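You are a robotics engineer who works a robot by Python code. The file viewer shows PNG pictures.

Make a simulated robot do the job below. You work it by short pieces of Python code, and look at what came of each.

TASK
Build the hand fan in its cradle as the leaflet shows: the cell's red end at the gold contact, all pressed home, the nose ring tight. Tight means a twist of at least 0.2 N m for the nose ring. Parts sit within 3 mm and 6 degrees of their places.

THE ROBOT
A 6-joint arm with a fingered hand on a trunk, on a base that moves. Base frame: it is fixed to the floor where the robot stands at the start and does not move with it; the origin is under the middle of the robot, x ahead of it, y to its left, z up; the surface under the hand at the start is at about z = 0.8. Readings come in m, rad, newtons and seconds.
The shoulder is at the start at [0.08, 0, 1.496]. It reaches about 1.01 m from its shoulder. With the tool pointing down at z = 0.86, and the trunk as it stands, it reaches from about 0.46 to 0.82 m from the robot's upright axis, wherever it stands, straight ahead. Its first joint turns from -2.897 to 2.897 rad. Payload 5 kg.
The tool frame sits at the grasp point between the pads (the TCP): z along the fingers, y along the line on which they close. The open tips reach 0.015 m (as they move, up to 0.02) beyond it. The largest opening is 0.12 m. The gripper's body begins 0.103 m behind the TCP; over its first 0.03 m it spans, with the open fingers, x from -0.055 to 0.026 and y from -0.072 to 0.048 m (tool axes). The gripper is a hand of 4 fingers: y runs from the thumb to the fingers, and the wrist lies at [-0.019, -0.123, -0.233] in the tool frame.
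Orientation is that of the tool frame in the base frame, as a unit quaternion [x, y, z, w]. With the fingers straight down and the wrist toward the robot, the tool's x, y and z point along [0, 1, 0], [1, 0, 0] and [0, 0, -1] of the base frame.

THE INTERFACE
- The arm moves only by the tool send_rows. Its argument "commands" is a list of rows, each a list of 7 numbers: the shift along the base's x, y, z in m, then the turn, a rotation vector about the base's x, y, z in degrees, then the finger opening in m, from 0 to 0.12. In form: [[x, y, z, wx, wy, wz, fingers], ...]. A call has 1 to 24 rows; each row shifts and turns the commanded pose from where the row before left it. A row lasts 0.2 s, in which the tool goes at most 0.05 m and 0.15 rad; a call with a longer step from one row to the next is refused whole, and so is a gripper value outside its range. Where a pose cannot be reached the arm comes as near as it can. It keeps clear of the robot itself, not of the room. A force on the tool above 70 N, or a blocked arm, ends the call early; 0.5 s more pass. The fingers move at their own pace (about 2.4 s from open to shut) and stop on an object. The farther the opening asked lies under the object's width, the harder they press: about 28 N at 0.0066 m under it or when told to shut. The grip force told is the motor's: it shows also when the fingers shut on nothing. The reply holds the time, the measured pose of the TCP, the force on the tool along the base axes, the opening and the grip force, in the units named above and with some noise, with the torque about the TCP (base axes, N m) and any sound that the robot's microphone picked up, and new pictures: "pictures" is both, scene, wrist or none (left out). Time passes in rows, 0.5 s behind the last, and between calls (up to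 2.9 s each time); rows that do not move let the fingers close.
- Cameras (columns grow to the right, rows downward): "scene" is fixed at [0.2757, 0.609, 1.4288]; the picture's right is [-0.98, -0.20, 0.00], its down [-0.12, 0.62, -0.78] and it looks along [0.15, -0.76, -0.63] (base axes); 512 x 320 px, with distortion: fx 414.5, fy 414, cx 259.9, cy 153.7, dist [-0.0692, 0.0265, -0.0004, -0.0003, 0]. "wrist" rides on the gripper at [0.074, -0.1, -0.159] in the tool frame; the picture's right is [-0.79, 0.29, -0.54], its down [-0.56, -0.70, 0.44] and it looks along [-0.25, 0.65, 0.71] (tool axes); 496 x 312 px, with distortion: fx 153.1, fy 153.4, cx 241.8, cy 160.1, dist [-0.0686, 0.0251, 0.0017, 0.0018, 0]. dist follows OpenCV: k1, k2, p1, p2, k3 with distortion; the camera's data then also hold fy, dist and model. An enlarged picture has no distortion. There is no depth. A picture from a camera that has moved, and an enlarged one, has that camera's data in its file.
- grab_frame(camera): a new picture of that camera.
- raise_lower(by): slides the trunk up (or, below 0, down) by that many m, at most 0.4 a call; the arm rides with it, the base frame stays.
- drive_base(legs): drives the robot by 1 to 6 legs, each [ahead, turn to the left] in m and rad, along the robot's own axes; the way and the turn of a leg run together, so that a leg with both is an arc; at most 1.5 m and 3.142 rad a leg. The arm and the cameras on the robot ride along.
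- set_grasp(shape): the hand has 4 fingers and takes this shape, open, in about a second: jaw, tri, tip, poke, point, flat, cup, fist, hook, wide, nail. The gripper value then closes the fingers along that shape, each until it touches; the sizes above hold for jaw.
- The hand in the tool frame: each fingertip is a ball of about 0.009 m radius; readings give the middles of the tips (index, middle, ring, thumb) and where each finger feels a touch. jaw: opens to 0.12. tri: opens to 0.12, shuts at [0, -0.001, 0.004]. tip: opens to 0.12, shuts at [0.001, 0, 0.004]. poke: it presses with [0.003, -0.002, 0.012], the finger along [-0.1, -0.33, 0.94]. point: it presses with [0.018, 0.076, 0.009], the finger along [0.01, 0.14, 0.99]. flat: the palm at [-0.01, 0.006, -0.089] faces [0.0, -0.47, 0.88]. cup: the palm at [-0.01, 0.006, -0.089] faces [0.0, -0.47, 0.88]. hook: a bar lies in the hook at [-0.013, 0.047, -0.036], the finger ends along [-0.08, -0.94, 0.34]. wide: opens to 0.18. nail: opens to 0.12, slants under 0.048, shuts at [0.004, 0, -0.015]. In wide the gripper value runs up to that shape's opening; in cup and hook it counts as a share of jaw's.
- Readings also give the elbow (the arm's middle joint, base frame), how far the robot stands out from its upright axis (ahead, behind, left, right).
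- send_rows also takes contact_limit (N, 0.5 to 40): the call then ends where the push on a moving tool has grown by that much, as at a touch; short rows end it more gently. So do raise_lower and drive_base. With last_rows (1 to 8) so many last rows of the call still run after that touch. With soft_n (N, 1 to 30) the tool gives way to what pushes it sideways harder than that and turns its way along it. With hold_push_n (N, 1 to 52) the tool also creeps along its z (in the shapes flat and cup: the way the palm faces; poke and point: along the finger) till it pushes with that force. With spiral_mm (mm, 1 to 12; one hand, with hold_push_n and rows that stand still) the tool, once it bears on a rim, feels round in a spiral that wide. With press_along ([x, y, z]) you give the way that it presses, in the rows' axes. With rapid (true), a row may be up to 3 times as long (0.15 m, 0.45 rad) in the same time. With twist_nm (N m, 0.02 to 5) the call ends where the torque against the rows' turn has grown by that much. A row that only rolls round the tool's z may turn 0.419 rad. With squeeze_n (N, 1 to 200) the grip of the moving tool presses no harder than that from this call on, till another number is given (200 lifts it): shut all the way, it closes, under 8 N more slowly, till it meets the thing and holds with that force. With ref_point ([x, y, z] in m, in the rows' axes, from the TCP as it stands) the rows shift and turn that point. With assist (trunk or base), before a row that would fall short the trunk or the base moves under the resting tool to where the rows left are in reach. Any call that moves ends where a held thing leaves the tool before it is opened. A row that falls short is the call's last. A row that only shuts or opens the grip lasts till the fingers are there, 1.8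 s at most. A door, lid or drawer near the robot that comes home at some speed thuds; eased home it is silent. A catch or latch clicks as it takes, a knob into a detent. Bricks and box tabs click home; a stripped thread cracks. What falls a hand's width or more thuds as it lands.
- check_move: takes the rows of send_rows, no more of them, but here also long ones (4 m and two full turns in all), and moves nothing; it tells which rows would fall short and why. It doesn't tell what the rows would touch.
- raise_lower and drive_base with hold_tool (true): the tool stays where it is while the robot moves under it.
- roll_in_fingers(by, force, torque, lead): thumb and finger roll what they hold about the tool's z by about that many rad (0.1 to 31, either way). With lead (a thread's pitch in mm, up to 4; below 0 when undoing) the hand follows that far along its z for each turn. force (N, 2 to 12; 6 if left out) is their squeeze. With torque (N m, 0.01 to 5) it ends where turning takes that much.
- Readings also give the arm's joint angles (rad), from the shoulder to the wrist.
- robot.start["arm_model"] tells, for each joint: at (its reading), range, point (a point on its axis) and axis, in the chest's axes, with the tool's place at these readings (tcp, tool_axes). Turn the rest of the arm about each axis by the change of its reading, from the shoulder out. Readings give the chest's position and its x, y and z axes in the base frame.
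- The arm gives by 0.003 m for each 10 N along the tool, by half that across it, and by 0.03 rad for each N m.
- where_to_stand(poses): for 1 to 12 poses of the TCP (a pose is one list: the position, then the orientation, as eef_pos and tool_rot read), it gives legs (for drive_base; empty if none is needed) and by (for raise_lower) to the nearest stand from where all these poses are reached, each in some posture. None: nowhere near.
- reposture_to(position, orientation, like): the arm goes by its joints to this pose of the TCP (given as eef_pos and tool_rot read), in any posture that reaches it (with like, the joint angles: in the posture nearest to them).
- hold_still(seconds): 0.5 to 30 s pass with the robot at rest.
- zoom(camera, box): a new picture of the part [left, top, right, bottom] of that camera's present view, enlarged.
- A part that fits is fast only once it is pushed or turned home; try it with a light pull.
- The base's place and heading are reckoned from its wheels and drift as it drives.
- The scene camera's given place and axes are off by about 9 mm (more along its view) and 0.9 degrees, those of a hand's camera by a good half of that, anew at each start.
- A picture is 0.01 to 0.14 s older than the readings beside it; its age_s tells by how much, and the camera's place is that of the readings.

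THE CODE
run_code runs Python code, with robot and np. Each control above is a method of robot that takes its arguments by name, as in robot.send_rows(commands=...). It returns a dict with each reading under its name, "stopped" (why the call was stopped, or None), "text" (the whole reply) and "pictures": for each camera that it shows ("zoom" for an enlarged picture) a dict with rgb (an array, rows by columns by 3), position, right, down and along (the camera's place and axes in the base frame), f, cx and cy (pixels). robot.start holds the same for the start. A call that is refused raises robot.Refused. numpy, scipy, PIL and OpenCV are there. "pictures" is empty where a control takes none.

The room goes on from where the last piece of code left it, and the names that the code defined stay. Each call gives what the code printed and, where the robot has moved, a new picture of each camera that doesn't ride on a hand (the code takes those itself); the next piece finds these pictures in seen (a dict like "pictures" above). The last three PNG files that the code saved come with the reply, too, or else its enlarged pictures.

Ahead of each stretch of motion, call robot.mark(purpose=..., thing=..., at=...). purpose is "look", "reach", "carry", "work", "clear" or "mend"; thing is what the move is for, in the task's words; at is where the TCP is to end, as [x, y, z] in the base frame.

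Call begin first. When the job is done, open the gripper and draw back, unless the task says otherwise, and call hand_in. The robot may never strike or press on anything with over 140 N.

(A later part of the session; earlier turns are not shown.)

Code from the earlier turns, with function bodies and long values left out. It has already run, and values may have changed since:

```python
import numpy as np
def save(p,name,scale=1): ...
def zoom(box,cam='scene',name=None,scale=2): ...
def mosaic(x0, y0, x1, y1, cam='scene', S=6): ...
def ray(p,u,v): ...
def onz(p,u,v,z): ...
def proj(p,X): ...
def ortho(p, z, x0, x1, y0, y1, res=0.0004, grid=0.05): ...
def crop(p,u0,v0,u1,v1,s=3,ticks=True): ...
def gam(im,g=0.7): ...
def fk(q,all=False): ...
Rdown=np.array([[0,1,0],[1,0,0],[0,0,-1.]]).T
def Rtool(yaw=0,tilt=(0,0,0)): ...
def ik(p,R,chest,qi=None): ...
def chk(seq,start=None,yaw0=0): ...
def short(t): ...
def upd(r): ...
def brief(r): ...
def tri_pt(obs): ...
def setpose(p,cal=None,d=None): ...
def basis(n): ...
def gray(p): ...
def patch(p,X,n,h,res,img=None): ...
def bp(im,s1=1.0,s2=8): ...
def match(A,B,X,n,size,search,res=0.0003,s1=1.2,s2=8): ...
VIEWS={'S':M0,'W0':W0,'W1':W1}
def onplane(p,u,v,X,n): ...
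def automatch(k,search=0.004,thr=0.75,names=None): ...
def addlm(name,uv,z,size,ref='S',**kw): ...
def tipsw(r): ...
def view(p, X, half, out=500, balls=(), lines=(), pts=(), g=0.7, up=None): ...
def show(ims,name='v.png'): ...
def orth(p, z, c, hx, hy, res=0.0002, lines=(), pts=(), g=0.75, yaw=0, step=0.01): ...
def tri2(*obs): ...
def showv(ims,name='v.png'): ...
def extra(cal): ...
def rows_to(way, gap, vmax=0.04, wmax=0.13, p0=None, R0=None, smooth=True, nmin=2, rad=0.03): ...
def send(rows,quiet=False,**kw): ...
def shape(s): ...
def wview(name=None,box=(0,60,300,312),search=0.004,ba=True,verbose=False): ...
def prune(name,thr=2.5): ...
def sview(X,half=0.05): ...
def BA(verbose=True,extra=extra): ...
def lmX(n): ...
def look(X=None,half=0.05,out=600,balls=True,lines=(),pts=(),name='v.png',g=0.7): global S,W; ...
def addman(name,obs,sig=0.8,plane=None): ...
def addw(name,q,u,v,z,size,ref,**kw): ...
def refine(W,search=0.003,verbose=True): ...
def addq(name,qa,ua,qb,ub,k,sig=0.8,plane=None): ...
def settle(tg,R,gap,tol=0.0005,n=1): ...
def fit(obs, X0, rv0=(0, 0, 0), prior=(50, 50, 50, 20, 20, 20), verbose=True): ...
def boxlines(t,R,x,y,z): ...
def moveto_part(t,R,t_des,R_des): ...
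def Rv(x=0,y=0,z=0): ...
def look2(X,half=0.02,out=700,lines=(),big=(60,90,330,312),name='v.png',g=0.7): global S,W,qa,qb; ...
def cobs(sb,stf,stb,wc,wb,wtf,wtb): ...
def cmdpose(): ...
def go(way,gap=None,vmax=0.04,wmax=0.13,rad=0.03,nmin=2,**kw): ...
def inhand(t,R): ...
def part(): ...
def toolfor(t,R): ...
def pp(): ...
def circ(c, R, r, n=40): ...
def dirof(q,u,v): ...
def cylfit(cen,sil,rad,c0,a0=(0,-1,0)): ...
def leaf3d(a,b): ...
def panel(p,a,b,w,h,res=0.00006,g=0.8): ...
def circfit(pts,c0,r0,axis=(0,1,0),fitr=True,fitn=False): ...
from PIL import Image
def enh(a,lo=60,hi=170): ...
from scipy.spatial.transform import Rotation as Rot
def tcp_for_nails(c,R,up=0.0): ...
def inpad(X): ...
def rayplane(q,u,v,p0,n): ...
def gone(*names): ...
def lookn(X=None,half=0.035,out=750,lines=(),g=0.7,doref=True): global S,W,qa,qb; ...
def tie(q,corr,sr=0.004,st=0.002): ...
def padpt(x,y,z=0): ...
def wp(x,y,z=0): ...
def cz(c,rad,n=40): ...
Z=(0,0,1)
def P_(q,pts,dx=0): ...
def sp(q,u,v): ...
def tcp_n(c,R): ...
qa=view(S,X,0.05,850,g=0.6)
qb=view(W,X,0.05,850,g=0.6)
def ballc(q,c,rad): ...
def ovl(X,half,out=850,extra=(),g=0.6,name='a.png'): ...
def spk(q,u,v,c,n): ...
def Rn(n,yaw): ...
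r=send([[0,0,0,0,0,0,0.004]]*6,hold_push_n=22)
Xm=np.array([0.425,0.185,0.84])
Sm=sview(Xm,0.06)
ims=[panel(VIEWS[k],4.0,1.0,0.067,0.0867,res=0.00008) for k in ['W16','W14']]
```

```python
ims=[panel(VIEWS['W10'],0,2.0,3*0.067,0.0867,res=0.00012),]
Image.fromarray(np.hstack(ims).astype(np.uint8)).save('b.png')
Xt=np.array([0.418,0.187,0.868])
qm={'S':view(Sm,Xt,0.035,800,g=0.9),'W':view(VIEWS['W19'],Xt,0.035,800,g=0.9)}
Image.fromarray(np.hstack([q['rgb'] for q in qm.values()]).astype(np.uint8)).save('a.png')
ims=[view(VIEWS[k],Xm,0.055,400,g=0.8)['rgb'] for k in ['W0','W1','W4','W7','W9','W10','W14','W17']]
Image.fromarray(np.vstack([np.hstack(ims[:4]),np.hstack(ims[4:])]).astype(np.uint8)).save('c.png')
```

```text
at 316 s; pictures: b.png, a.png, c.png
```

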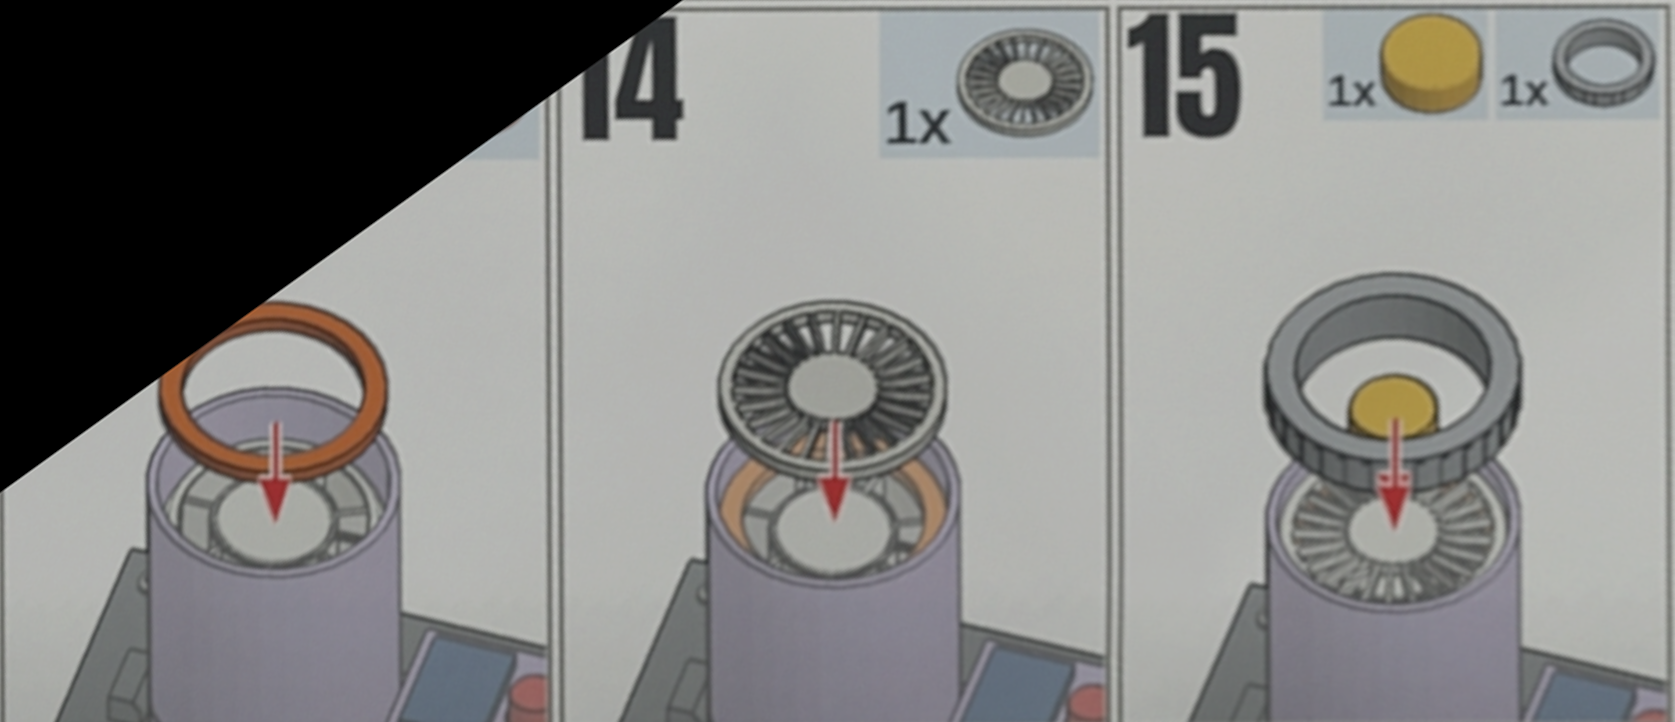

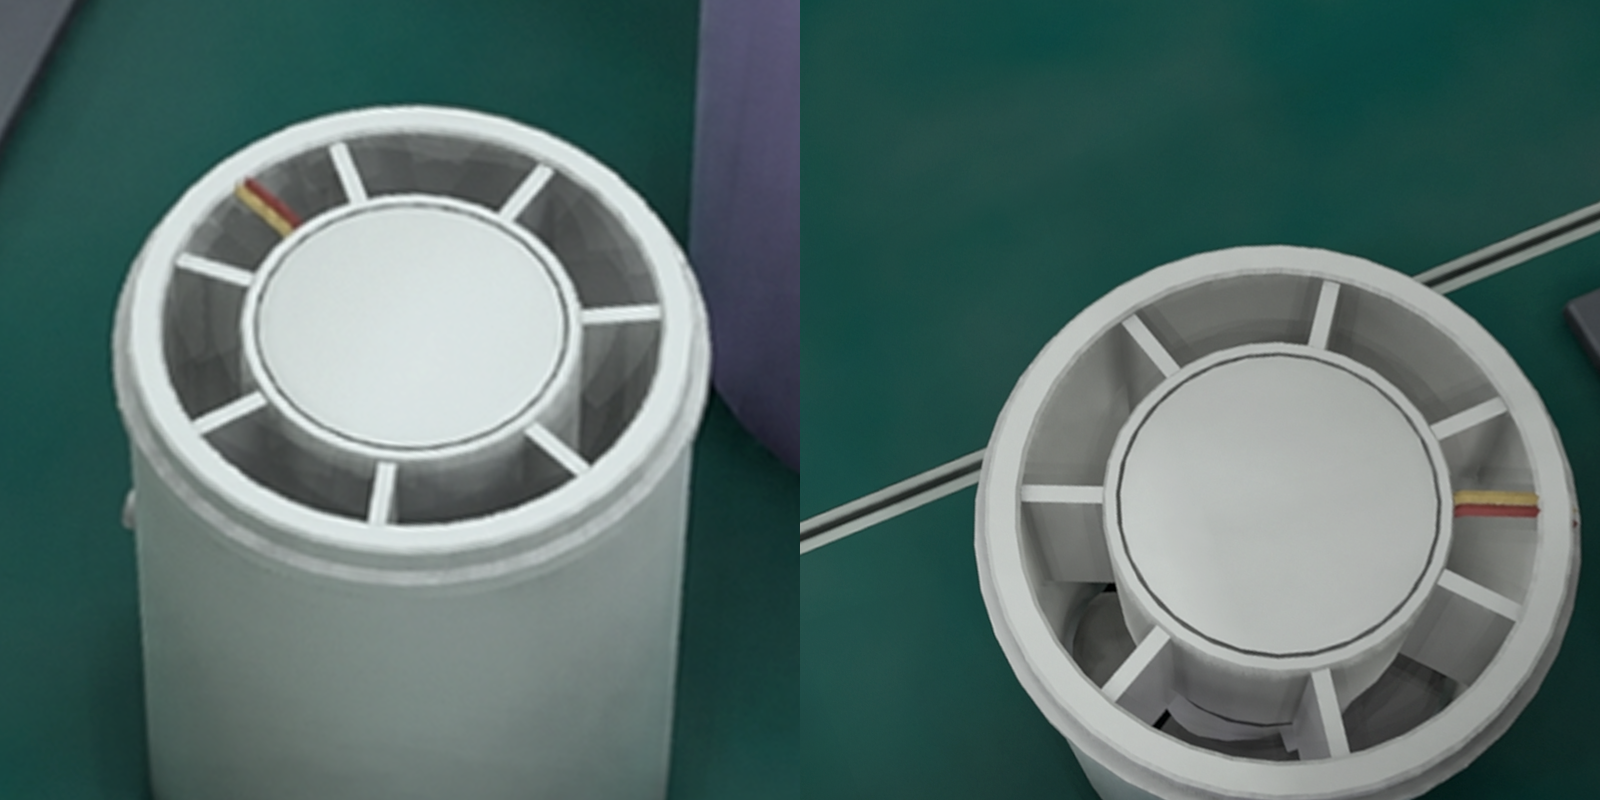

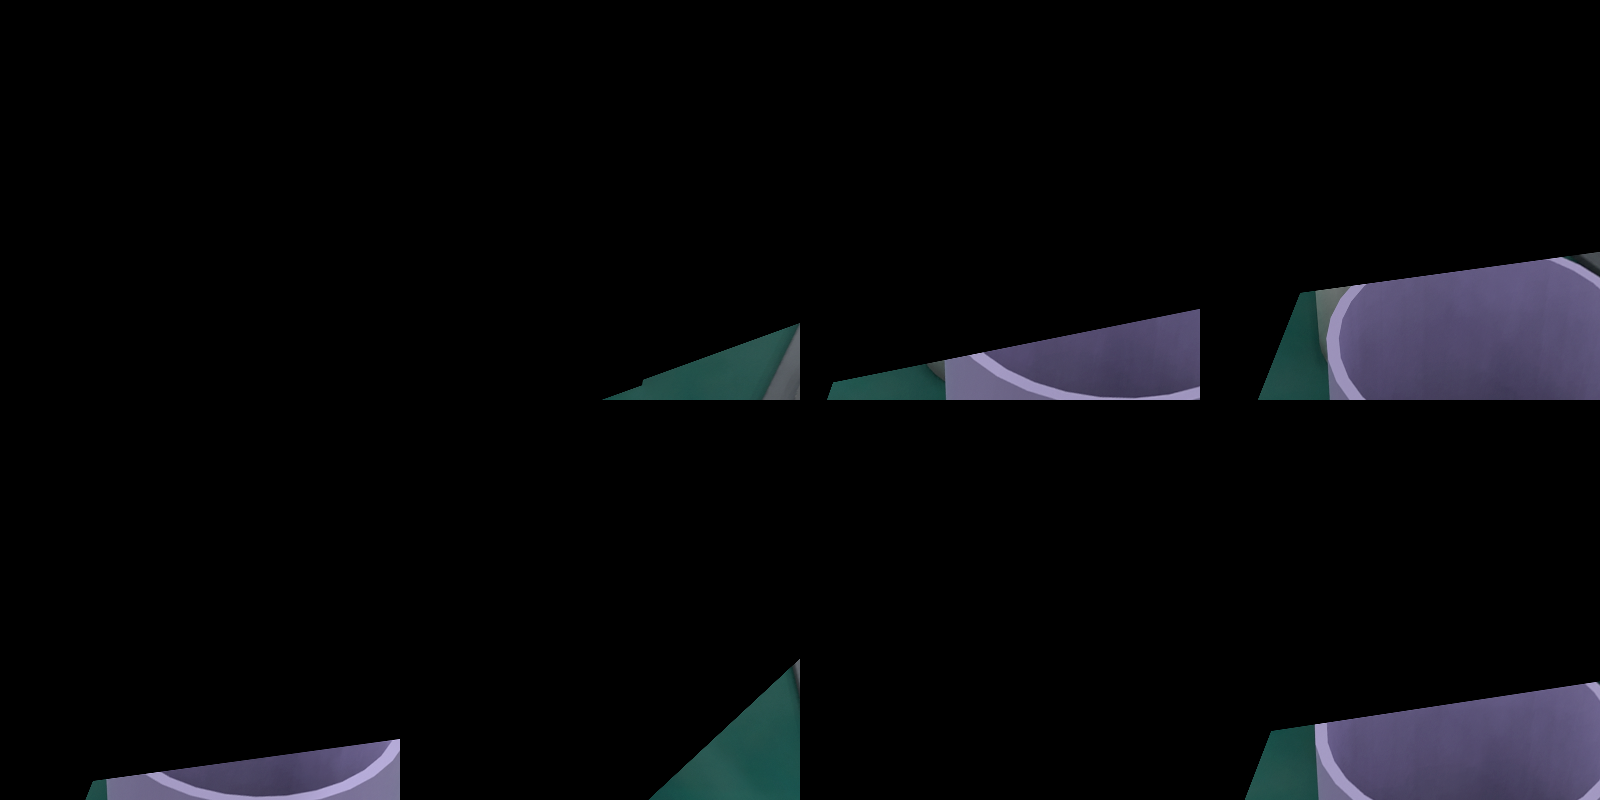

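```python
hubm=tri2((qm['S'],412,326),(qm['W'],480,503)); w1=tri2((qm['S'],242,184),(qm['W'],738,505)); w2=tri2((qm['S'],590,472),(qm['W'],222,493))
print(hubm,w1,w2); d=w1[0]-w2[0]; print('wire angle',np.degrees(np.arctan2(d[1],d[0])))
cm,rm,_=circfit(P_(qm['S'],[(412,104),(133,326),(688,326),(412,553),(220,163),(600,162)])+P_(qm['W'],[(1280,245),(988,503),(1571,503),(1280,795),(1075,312),(1490,315)],800),hubm[0],24,Z,True,False)
cf,rf,_=circfit(P_(qm['S'],[(113,345),(712,345),(412,586),(200,517),(625,515)])+P_(qm['W'],[(976,520),(1581,520),(1060,735),(1500,733)],800),hubm[0]-[0,0,0.003],26,Z,True,False)
Xb=np.array([0.385,0.105,0.86]); Sb=sview(Xb,0.06)
qbr={'S':view(Sb,Xb,0.055,800,g=0.9),'W':view(VIEWS['W11'],Xb,0.055,800,g=0.9)}
Image.fromarray(np.hstack([q['rgb'] for q in qbr.values()]).astype(np.uint8)).save('a.png')
ls=[cz(np.array([cm[0],cm[1],z]),0.024) for z in (0.7985,0.83)]+[cz(cm,rm*1e-3),cz(cf,rf*1e-3)]
Image.fromarray(np.hstack([view(p,Xm,0.055,800,lines=ls)['rgb'] for p in (Sm,VIEWS['W11'])]).astype(np.uint8)).save('b.png')
```

```text
(array([0.4209, 0.1765, 0.8647]), np.float64(0.03)) (array([0.441 , 0.1671, 0.8652]), np.float64(0.18)) (array([0.4006, 0.1864, 0.8651]), np.float64(0.14))
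wire angle -25.481286085903843
circ [0.421  0.1772 0.866 ] r 25.15 n [-0.  0.  1.] sd [0.07 0.06 0.12 0.05 0.   0.  ] rms 0.47
circ [0.4208 0.1767 0.8624] r 26.69 n [-0.  0.  1.] sd [0.07 0.11 0.21 0.06 0.   0.  ] rms 0.13
at 316 s; pictures: a.png, b.png
```

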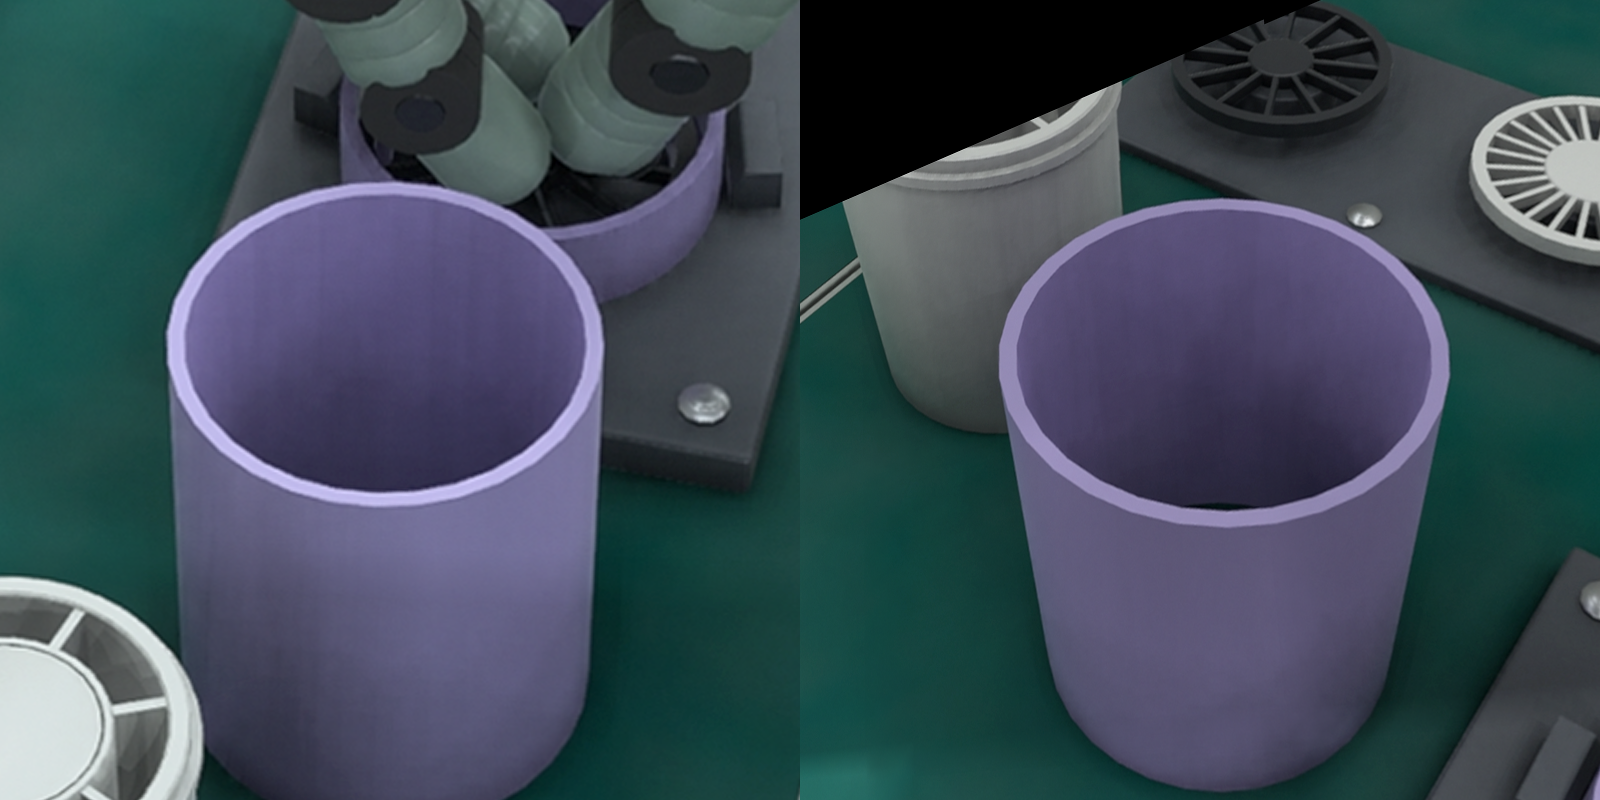

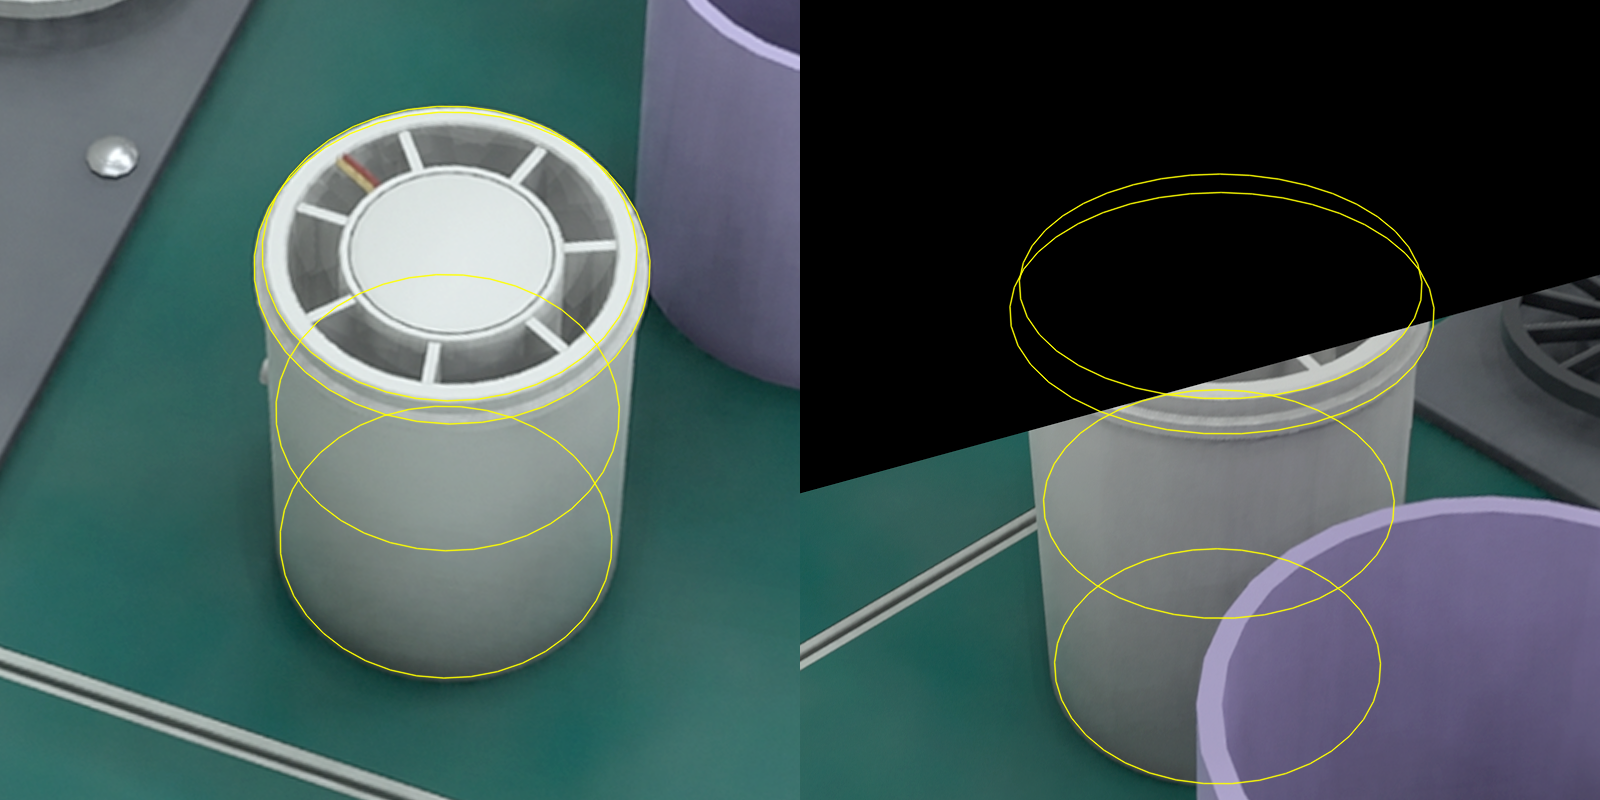

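```python
cb_,rb_,_=circfit(P_(qbr['S'],[(385,182),(167,340),(604,340),(385,507),(235,231),(540,462)])+P_(qbr['W'],[(1225,198),(999,358),(1450,358),(1225,527),(1070,478),(1385,245)],800),Xb+[0,0,0.012],30,Z,True,False)
_,rbi,_=circfit(P_(qbr['S'],[(385,195),(185,340),(586,340),(385,493)])+P_(qbr['W'],[(1225,210),(1016,358),(1432,358),(1225,511)],800),Xb+[0,0,0.012],27,Z,True,False)
cm=np.array([0.4209,0.1767,0.865])
Rm1=Rv(0,0,20)@Rdown; Rm2=Rv(0,0,-44.5)@Rdown
def tcp_t(c,R): return c-R@np.array([0.0,0.0012,0.004])-np.array([0,0.001,0])
pg=tcp_t(cm+[0,0,-0.014],Rm1); pl=tcp_t(np.array([0.388,0.0078,0.8137+0.0665-0.014]),Rm2); print(pg,pl)
way=[np.array([0.385,0.009,0.875]),np.array([0.395,0.05,0.90]),(np.array([pg[0],pg[1],0.90]),Rm1),pg,np.array([pg[0],pg[1],0.94]),(np.array([pl[0],pl[1],0.94]),Rm2),pl]
rows=rows_to(way,0.07); rows=rows[0] if isinstance(rows,tuple) else rows
print(len(rows),robot.check_move(commands=[list(map(float,x)) for x in rows][:24])['text'])
```

```text
circ [0.3877 0.1033 0.8698] r 29.80 n [-0.  0.  1.] sd [0.08 0.07 0.1  0.04 0.   0.  ] rms 0.41
circ [0.3876 0.1031 0.8696] r 27.38 n [0. 0. 1.] sd [0.09 0.08 0.1  0.05 0.   0.  ] rms 0.12
[0.4198 0.1753 0.855 ] [0.3871 0.0076 0.8702]
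16 every row is in reach
fingertips at the last pose, as now bent (base frame): [[0.398, 0.012, 0.856], [0.384, -0.005, 0.856], [0.357, -0.009, 0.93], [0.38, 0.014, 0.858]]
at 316 s; pictures: scene
```

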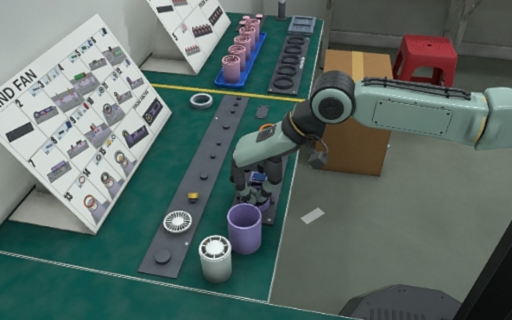

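```python
robot.mark(purpose='reach',thing='motor',at=pg.tolist())
way=[np.array([0.385,0.009,0.872]),np.array([0.394,0.045,0.903]),(np.array([pg[0]-0.002,pg[1]-0.01,0.903]),Rm1),np.array([pg[0],pg[1],0.886])]
```

```text
at 316 s; pictures: none, as the robot has not moved
```

```python
def go2(way,g0,g1,zopen,vmax=0.04,nmin=8,rad=0.03,wmax=0.13,**kw):
    p0,R0=cmdpose(); rows=rows_to(way,g1,vmax,wmax,p0=p0,R0=R0,rad=rad,nmin=nmin); z=p0[2]; opened=False
    for row in rows:
        if z>=zopen: opened=True
        if not opened: row[6]=g0
        z+=row[2]
    return send(rows,**kw)
r=go2(way,0.004,0.074,0.845,nmin=10)
lookn(X=cm+np.array([0,0,0.005]),half=0.06,out=850,g=0.8)
print(r['fingertips'])
```

```text
t 318.7 p [0.4196, 0.1749, 0.8844] rv [-0.33  0.98 19.79] F [-0.6, 0.7, -0.4] T [0.0, 0.02, 0.0] gap 0.0715 gf 0.2 STOP: None
   | joints allow a turn about the tool's z of: [1.92, -2.094]
refine 8 d [-1.09  0.49  0.62 -1.33 -2.94 -0.42] err med 0.22 max 0.65 ['stripB', 'mat12', 'mat28']
[[0.0115, 0.0468, 0.0047], [-0.0107, 0.0466, 0.0047], [-0.0322, -0.0083, -0.0654], [-0.0006, -0.0461, 0.0036]]
at 319 s; pictures: scene, v.png
```

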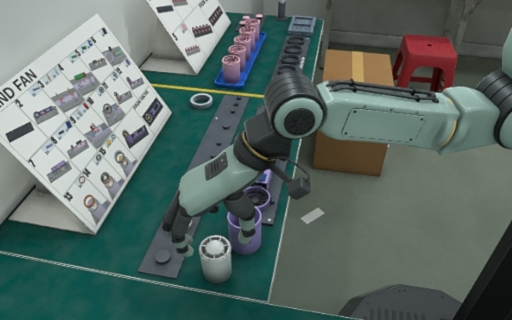

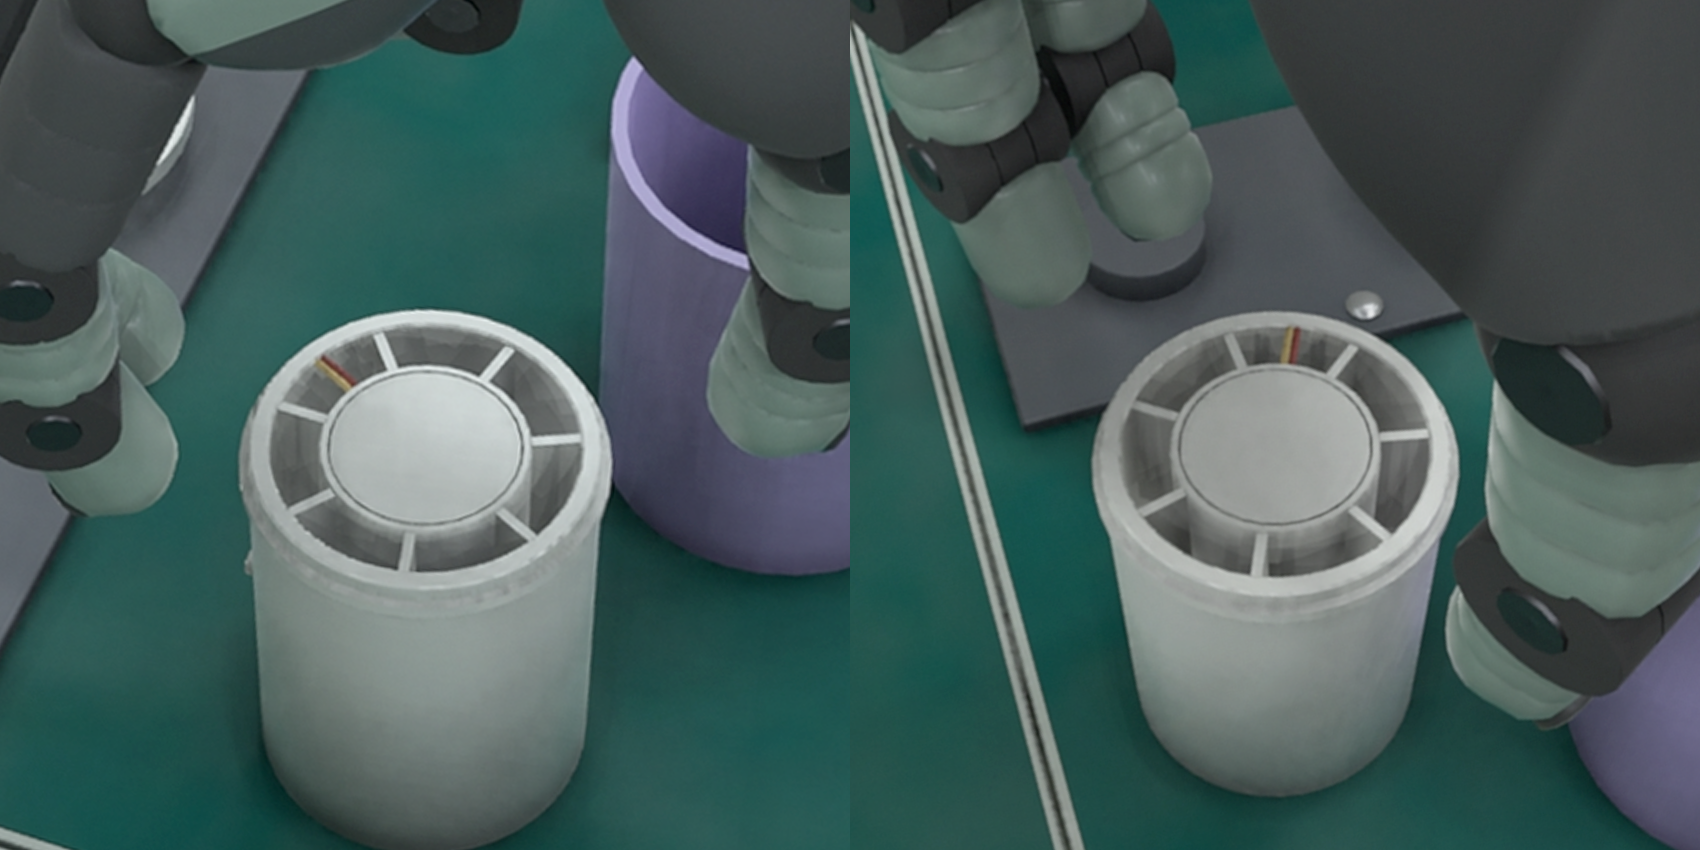

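```python
gone('motor0')
d=pg-np.array(r['eef_pos']); print(d)
r=send([[d[0]*f,d[1]*f,d[2]*f,0,0,0,0.067] for f in (0.3,0.35,0.25,0.1)],contact_limit=3)
if not r['stopped']:
    r=send([[0,0,0,0,0,0,0.03]]*3,squeeze_n=10)
print(r['fingertips'])
lookn(X=cm+np.array([0,0,-0.015]),half=0.06,out=850,g=0.8)
```

```text
gone motor0
[ 0.0002  0.0004 -0.0294]
t 320.3 p [0.4186, 0.1759, 0.8561] rv [-0.33  0.98 19.79] F [-0.2, -0.1, 0.5] T [0.01, -0.02, -0.05] gap 0.0673 gf 0.1 STOP: None
   | joints allow a turn about the tool's z of: [2.094, -2.967]
t 322.2 p [0.4186, 0.1759, 0.8562] rv [-0.33  0.98 19.79] F [0.0, 0.2, 1.0] T [0.02, 0.02, -0.02] gap 0.0445 gf 9.5 STOP: None
   | mean force: [0.14, 0.01, 0.07]
   | touch: [[0.0089, 0.0242, 0.0056], [-0.009, 0.0236, 0.005], -, [-0.0003, -0.0248, 0.0032]]
   | joints allow a turn about the tool's z of: [2.094, -2.967]
[[0.0123, 0.0301, 0.0041], [-0.0103, 0.0311, 0.0041], [-0.0336, -0.0066, -0.0759], [0.0015, -0.0326, 0.0027]]
refine 10 d [-0.51 -0.46  0.23 -0.94 -0.8  -1.24] err med 0.20 max 1.02 ['mat28']
at 322 s; pictures: scene, v.png
```

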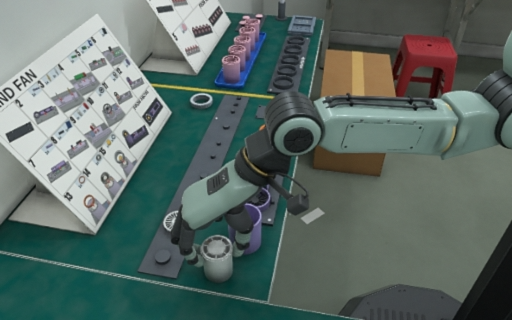

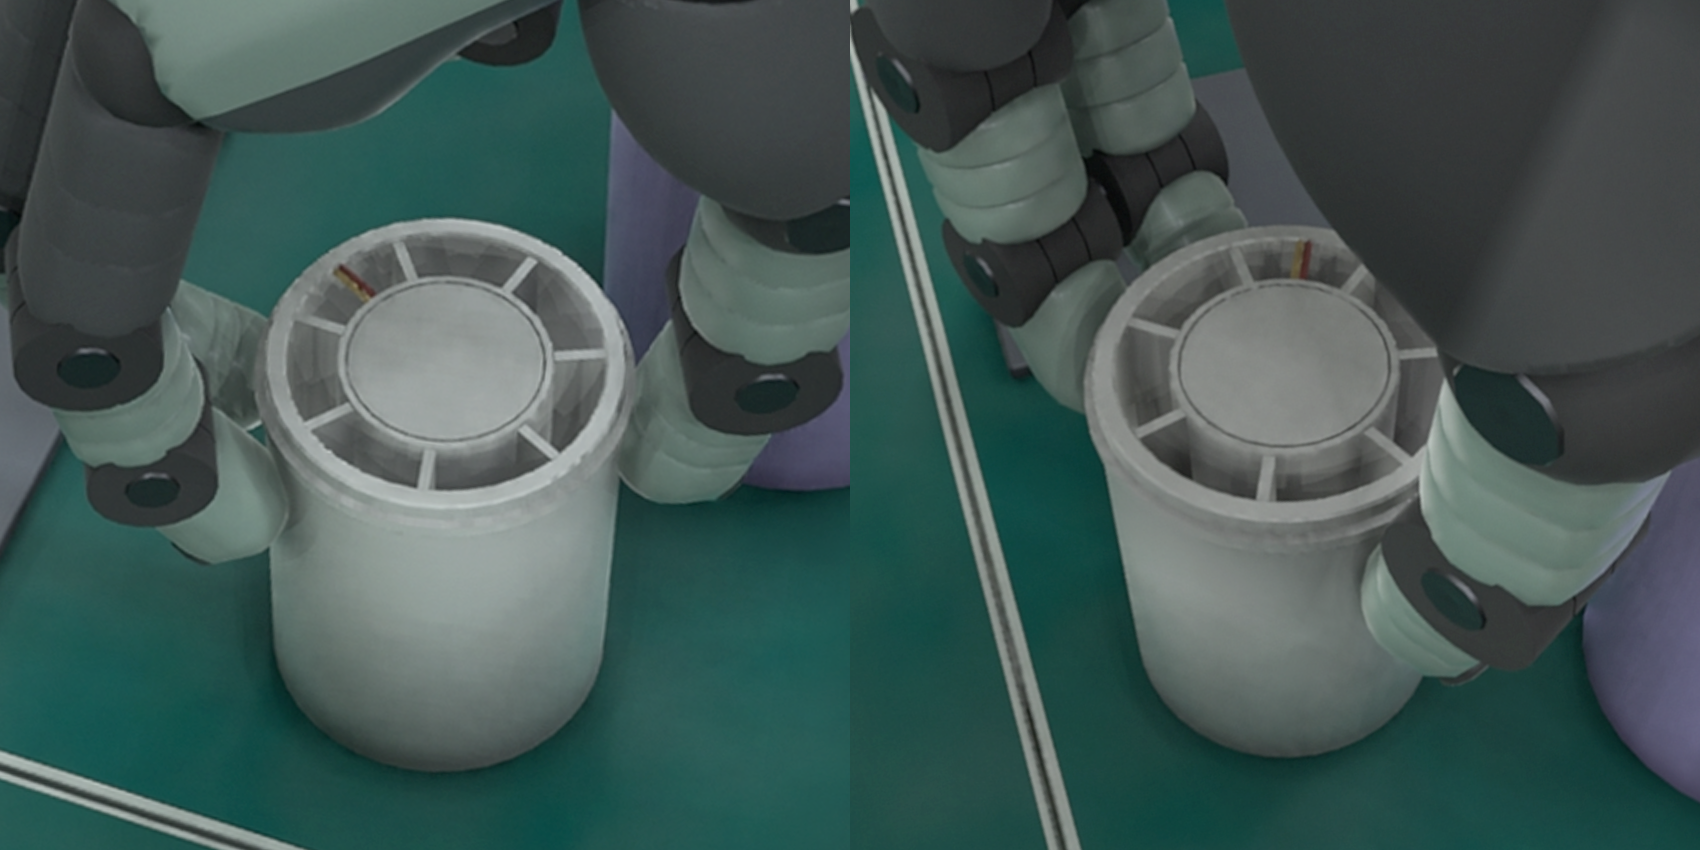

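```python
hubm=tri2((qa,446,361),(qb,437,364)); w1=tri2((qa,338,268),(qb,454,242)); w2=tri2((qa,557,457),(qb,415,500))
d=w1[0]-w2[0]; wa=np.degrees(np.arctan2(d[1],d[0])); print(hubm,wa)
inhand(hubm[0],Rv(0,0,wa+90))
pt,Rt=toolfor(np.array([0.388,0.0078,0.8224+0.0665+0.005]),np.eye(3)); print(pt,Rot.from_matrix(Rt@Rdown.T).as_rotvec(degrees=True))
robot.mark(purpose='carry',thing='motor',at=[float(pt[0]),float(pt[1]),0.871])
r=send([[0,0,0.005,0,0,0,0.03],[0,0,0.012,0,0,0,0.03]])
r=go([np.array([0.421,0.176,0.945]),(np.array([pt[0]+0.002,pt[1]+0.004,0.945]),Rt),pt],gap=0.03,vmax=0.035,nmin=10)
r=send([[0,0,0,0,0,0,0.03]])
lookn(X=np.array([0.388,0.008,0.858]),half=0.06,out=900,g=0.8)
```

```text
(array([0.4181, 0.1761, 0.8656]), np.float64(0.27)) -25.552334237807816
[0.388  0.0073 0.8845] [  0.2506   1.0211 -44.6558]
t 323.1 p [0.4175, 0.1756, 0.8739] rv [-0.33  0.98 19.79] F [1.1, -0.1, -0.5] T [-0.05, 0.01, -0.03] gap 0.0445 gf 10.3 STOP: None
   | touch: [[0.0089, 0.0236, 0.0049], [-0.0088, 0.0245, 0.0052], -, [0.0002, -0.0248, 0.0034]]
   | joints allow a turn about the tool's z of: [1.92, -2.269]
t 326.2 p [0.3887, 0.0073, 0.8841] rv [  0.     0.83 -44.46] F [-0.1, 0.1, 0.0] T [-0.01, -0.02, 0.03] gap 0.0445 gf 10.1 STOP: None
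   | touch: [[0.009, 0.0244, 0.0056], [-0.0085, 0.0235, 0.005], -, [0.0015, -0.0252, 0.0028]]
   | joints allow a turn about the tool's z of: [0.873, -2.618]
t 326.4 p [0.3885, 0.0074, 0.8842] rv [  0.     0.83 -44.46] F [-0.1, 0.3, 0.2] T [0.02, -0.01, -0.01] gap 0.0445 gf 10.3 STOP: None
   | mean force: [0.25, 0.64, -1.08]
   | touch: [[0.0092, 0.024, 0.0045], [-0.0097, 0.0235, 0.0048], -, [0.0016, -0.0253, 0.0029]]
   | joints allow a turn about the tool's z of: [0.873, -2.618]
refine 19 d [-0.92  1.39  0.24 -0.55 -1.29 -1.42] err med 0.54 max 3.42 ['stripA', 'stripB', 'crC', 'mat5', 'mat6', 'c_s1', 'c_s2', 'c_k1', 'c_k2']
at 326 s; pictures: scene, v.png
```

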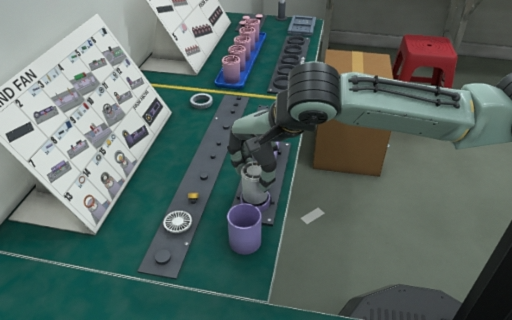

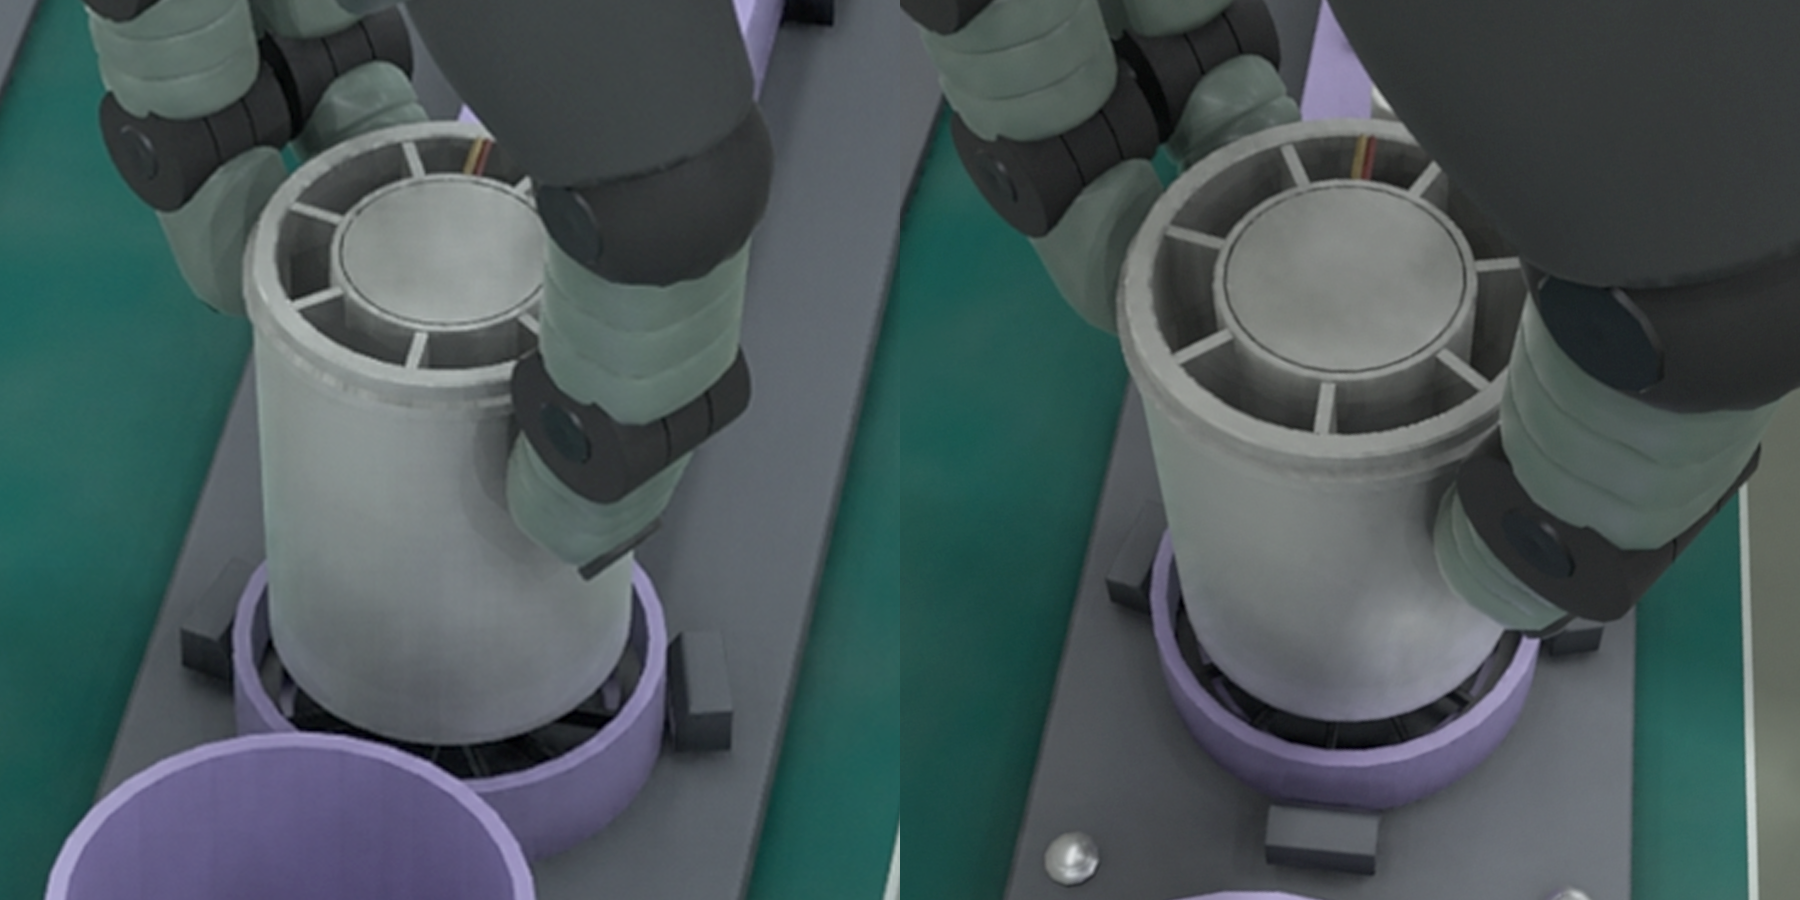

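```python
g=0.03
r=send([[0.0002,0.0002,-0.004,0,0,0,g]]*2+[[0,0,-0.003,0,0,0,g]]*3,contact_limit=3.5)
lookn(X=np.array([0.388,0.008,0.85]),half=0.06,out=900,g=0.8)
```

```text
t 328.2 p [0.3885, 0.0088, 0.8711] rv [  0.     0.83 -44.46] F [0.6, -0.5, 0.1] T [0.03, 0.01, -0.04] gap 0.044 gf 10.0 STOP: stopped in row 5: the force on the tool changed by as much as was asked; the commanded pose now lies on the row's line, as far along as the tool got
   | touch: [[0.0078, 0.0236, 0.0051], [-0.0091, 0.0247, 0.0052], -, [0.0007, -0.0254, 0.0028]]
   | joints allow a turn about the tool's z of: [1.047, -2.793]
   | stopped in row 5: the force on the tool changed by as much as was asked; the commanded pose now lies on the row's line, as far along as the tool got
refine 15 d [ 0.02  0.84 -0.3  -0.17 -0.44 -1.24] err med 0.63 max 3.38 ['stripA', 'stripB', 'crC', 'mat5', 'mat6', 'c_s1', 'c_s2', 'c_k1', 'c_k2']
at 328 s; pictures: scene, v.png
```

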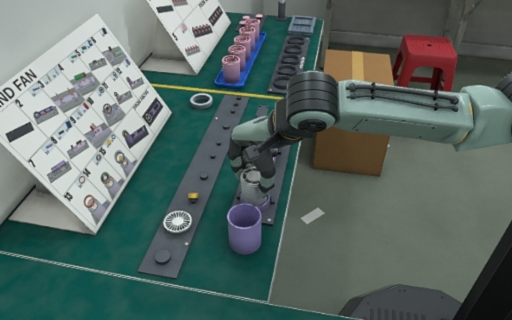

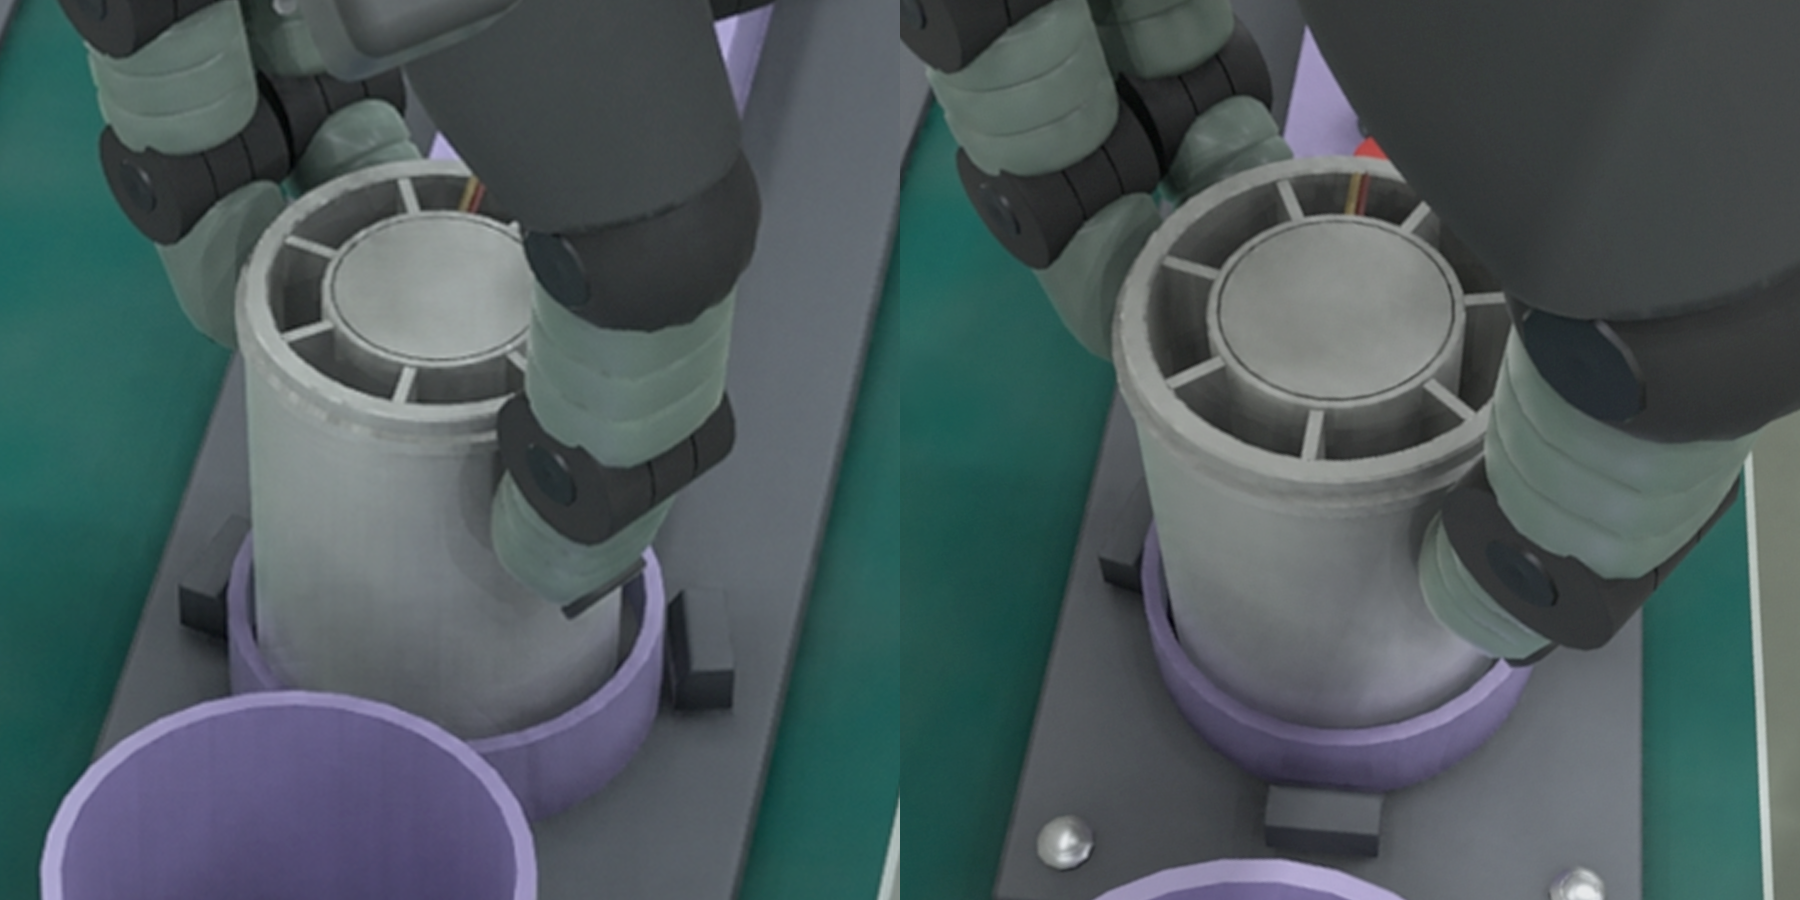

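```python
robot.mark(purpose='work',thing='motor',at=[0.3875,0.008,0.870])
r=send([[-0.0012,-0.0005,0,0,0,0,g]],squeeze_n=22)
r=send([[0,0,0,0,0,0,g]]*7,hold_push_n=15)
lookn(X=np.array([0.388,0.008,0.85]),half=0.06,out=900,g=0.8)
```

```text
t 328.7 p [0.388, 0.0072, 0.8716] rv [  0.     0.83 -44.46] F [0.1, -0.3, 0.3] T [0.04, 0.01, 0.01] gap 0.0432 gf 22.1 STOP: None
   | touch: [[0.0082, 0.0245, 0.0042], [-0.01, 0.0241, 0.0044], -, [0.0003, -0.0252, 0.003]]
   | joints allow a turn about the tool's z of: [1.047, -2.793]
t 330.3 p [0.3888, 0.0081, 0.8695] rv [  0.33   0.5  -44.35] F [-0.7, -0.5, 14.9] T [0.08, 0.13, -0.01] gap 0.0432 gf 21.8 STOP: None
   | mean force: [-0.18, -0.18, 12.31]
   | touch: [[0.0085, 0.024, 0.004], [-0.0103, 0.0239, 0.0052], -, [-0.0005, -0.0249, 0.0031]]
   | joints allow a turn about the tool's z of: [1.047, -2.793]
refine 14 d [-0.85  1.48 -0.14 -0.52  1.33 -3.38] err med 0.60 max 3.44 ['stripA', 'stripB', 'crC', 'mat6', 'c_s1', 'c_s2', 'c_k1', 'c_k2']
at 330 s; pictures: scene, v.png
```

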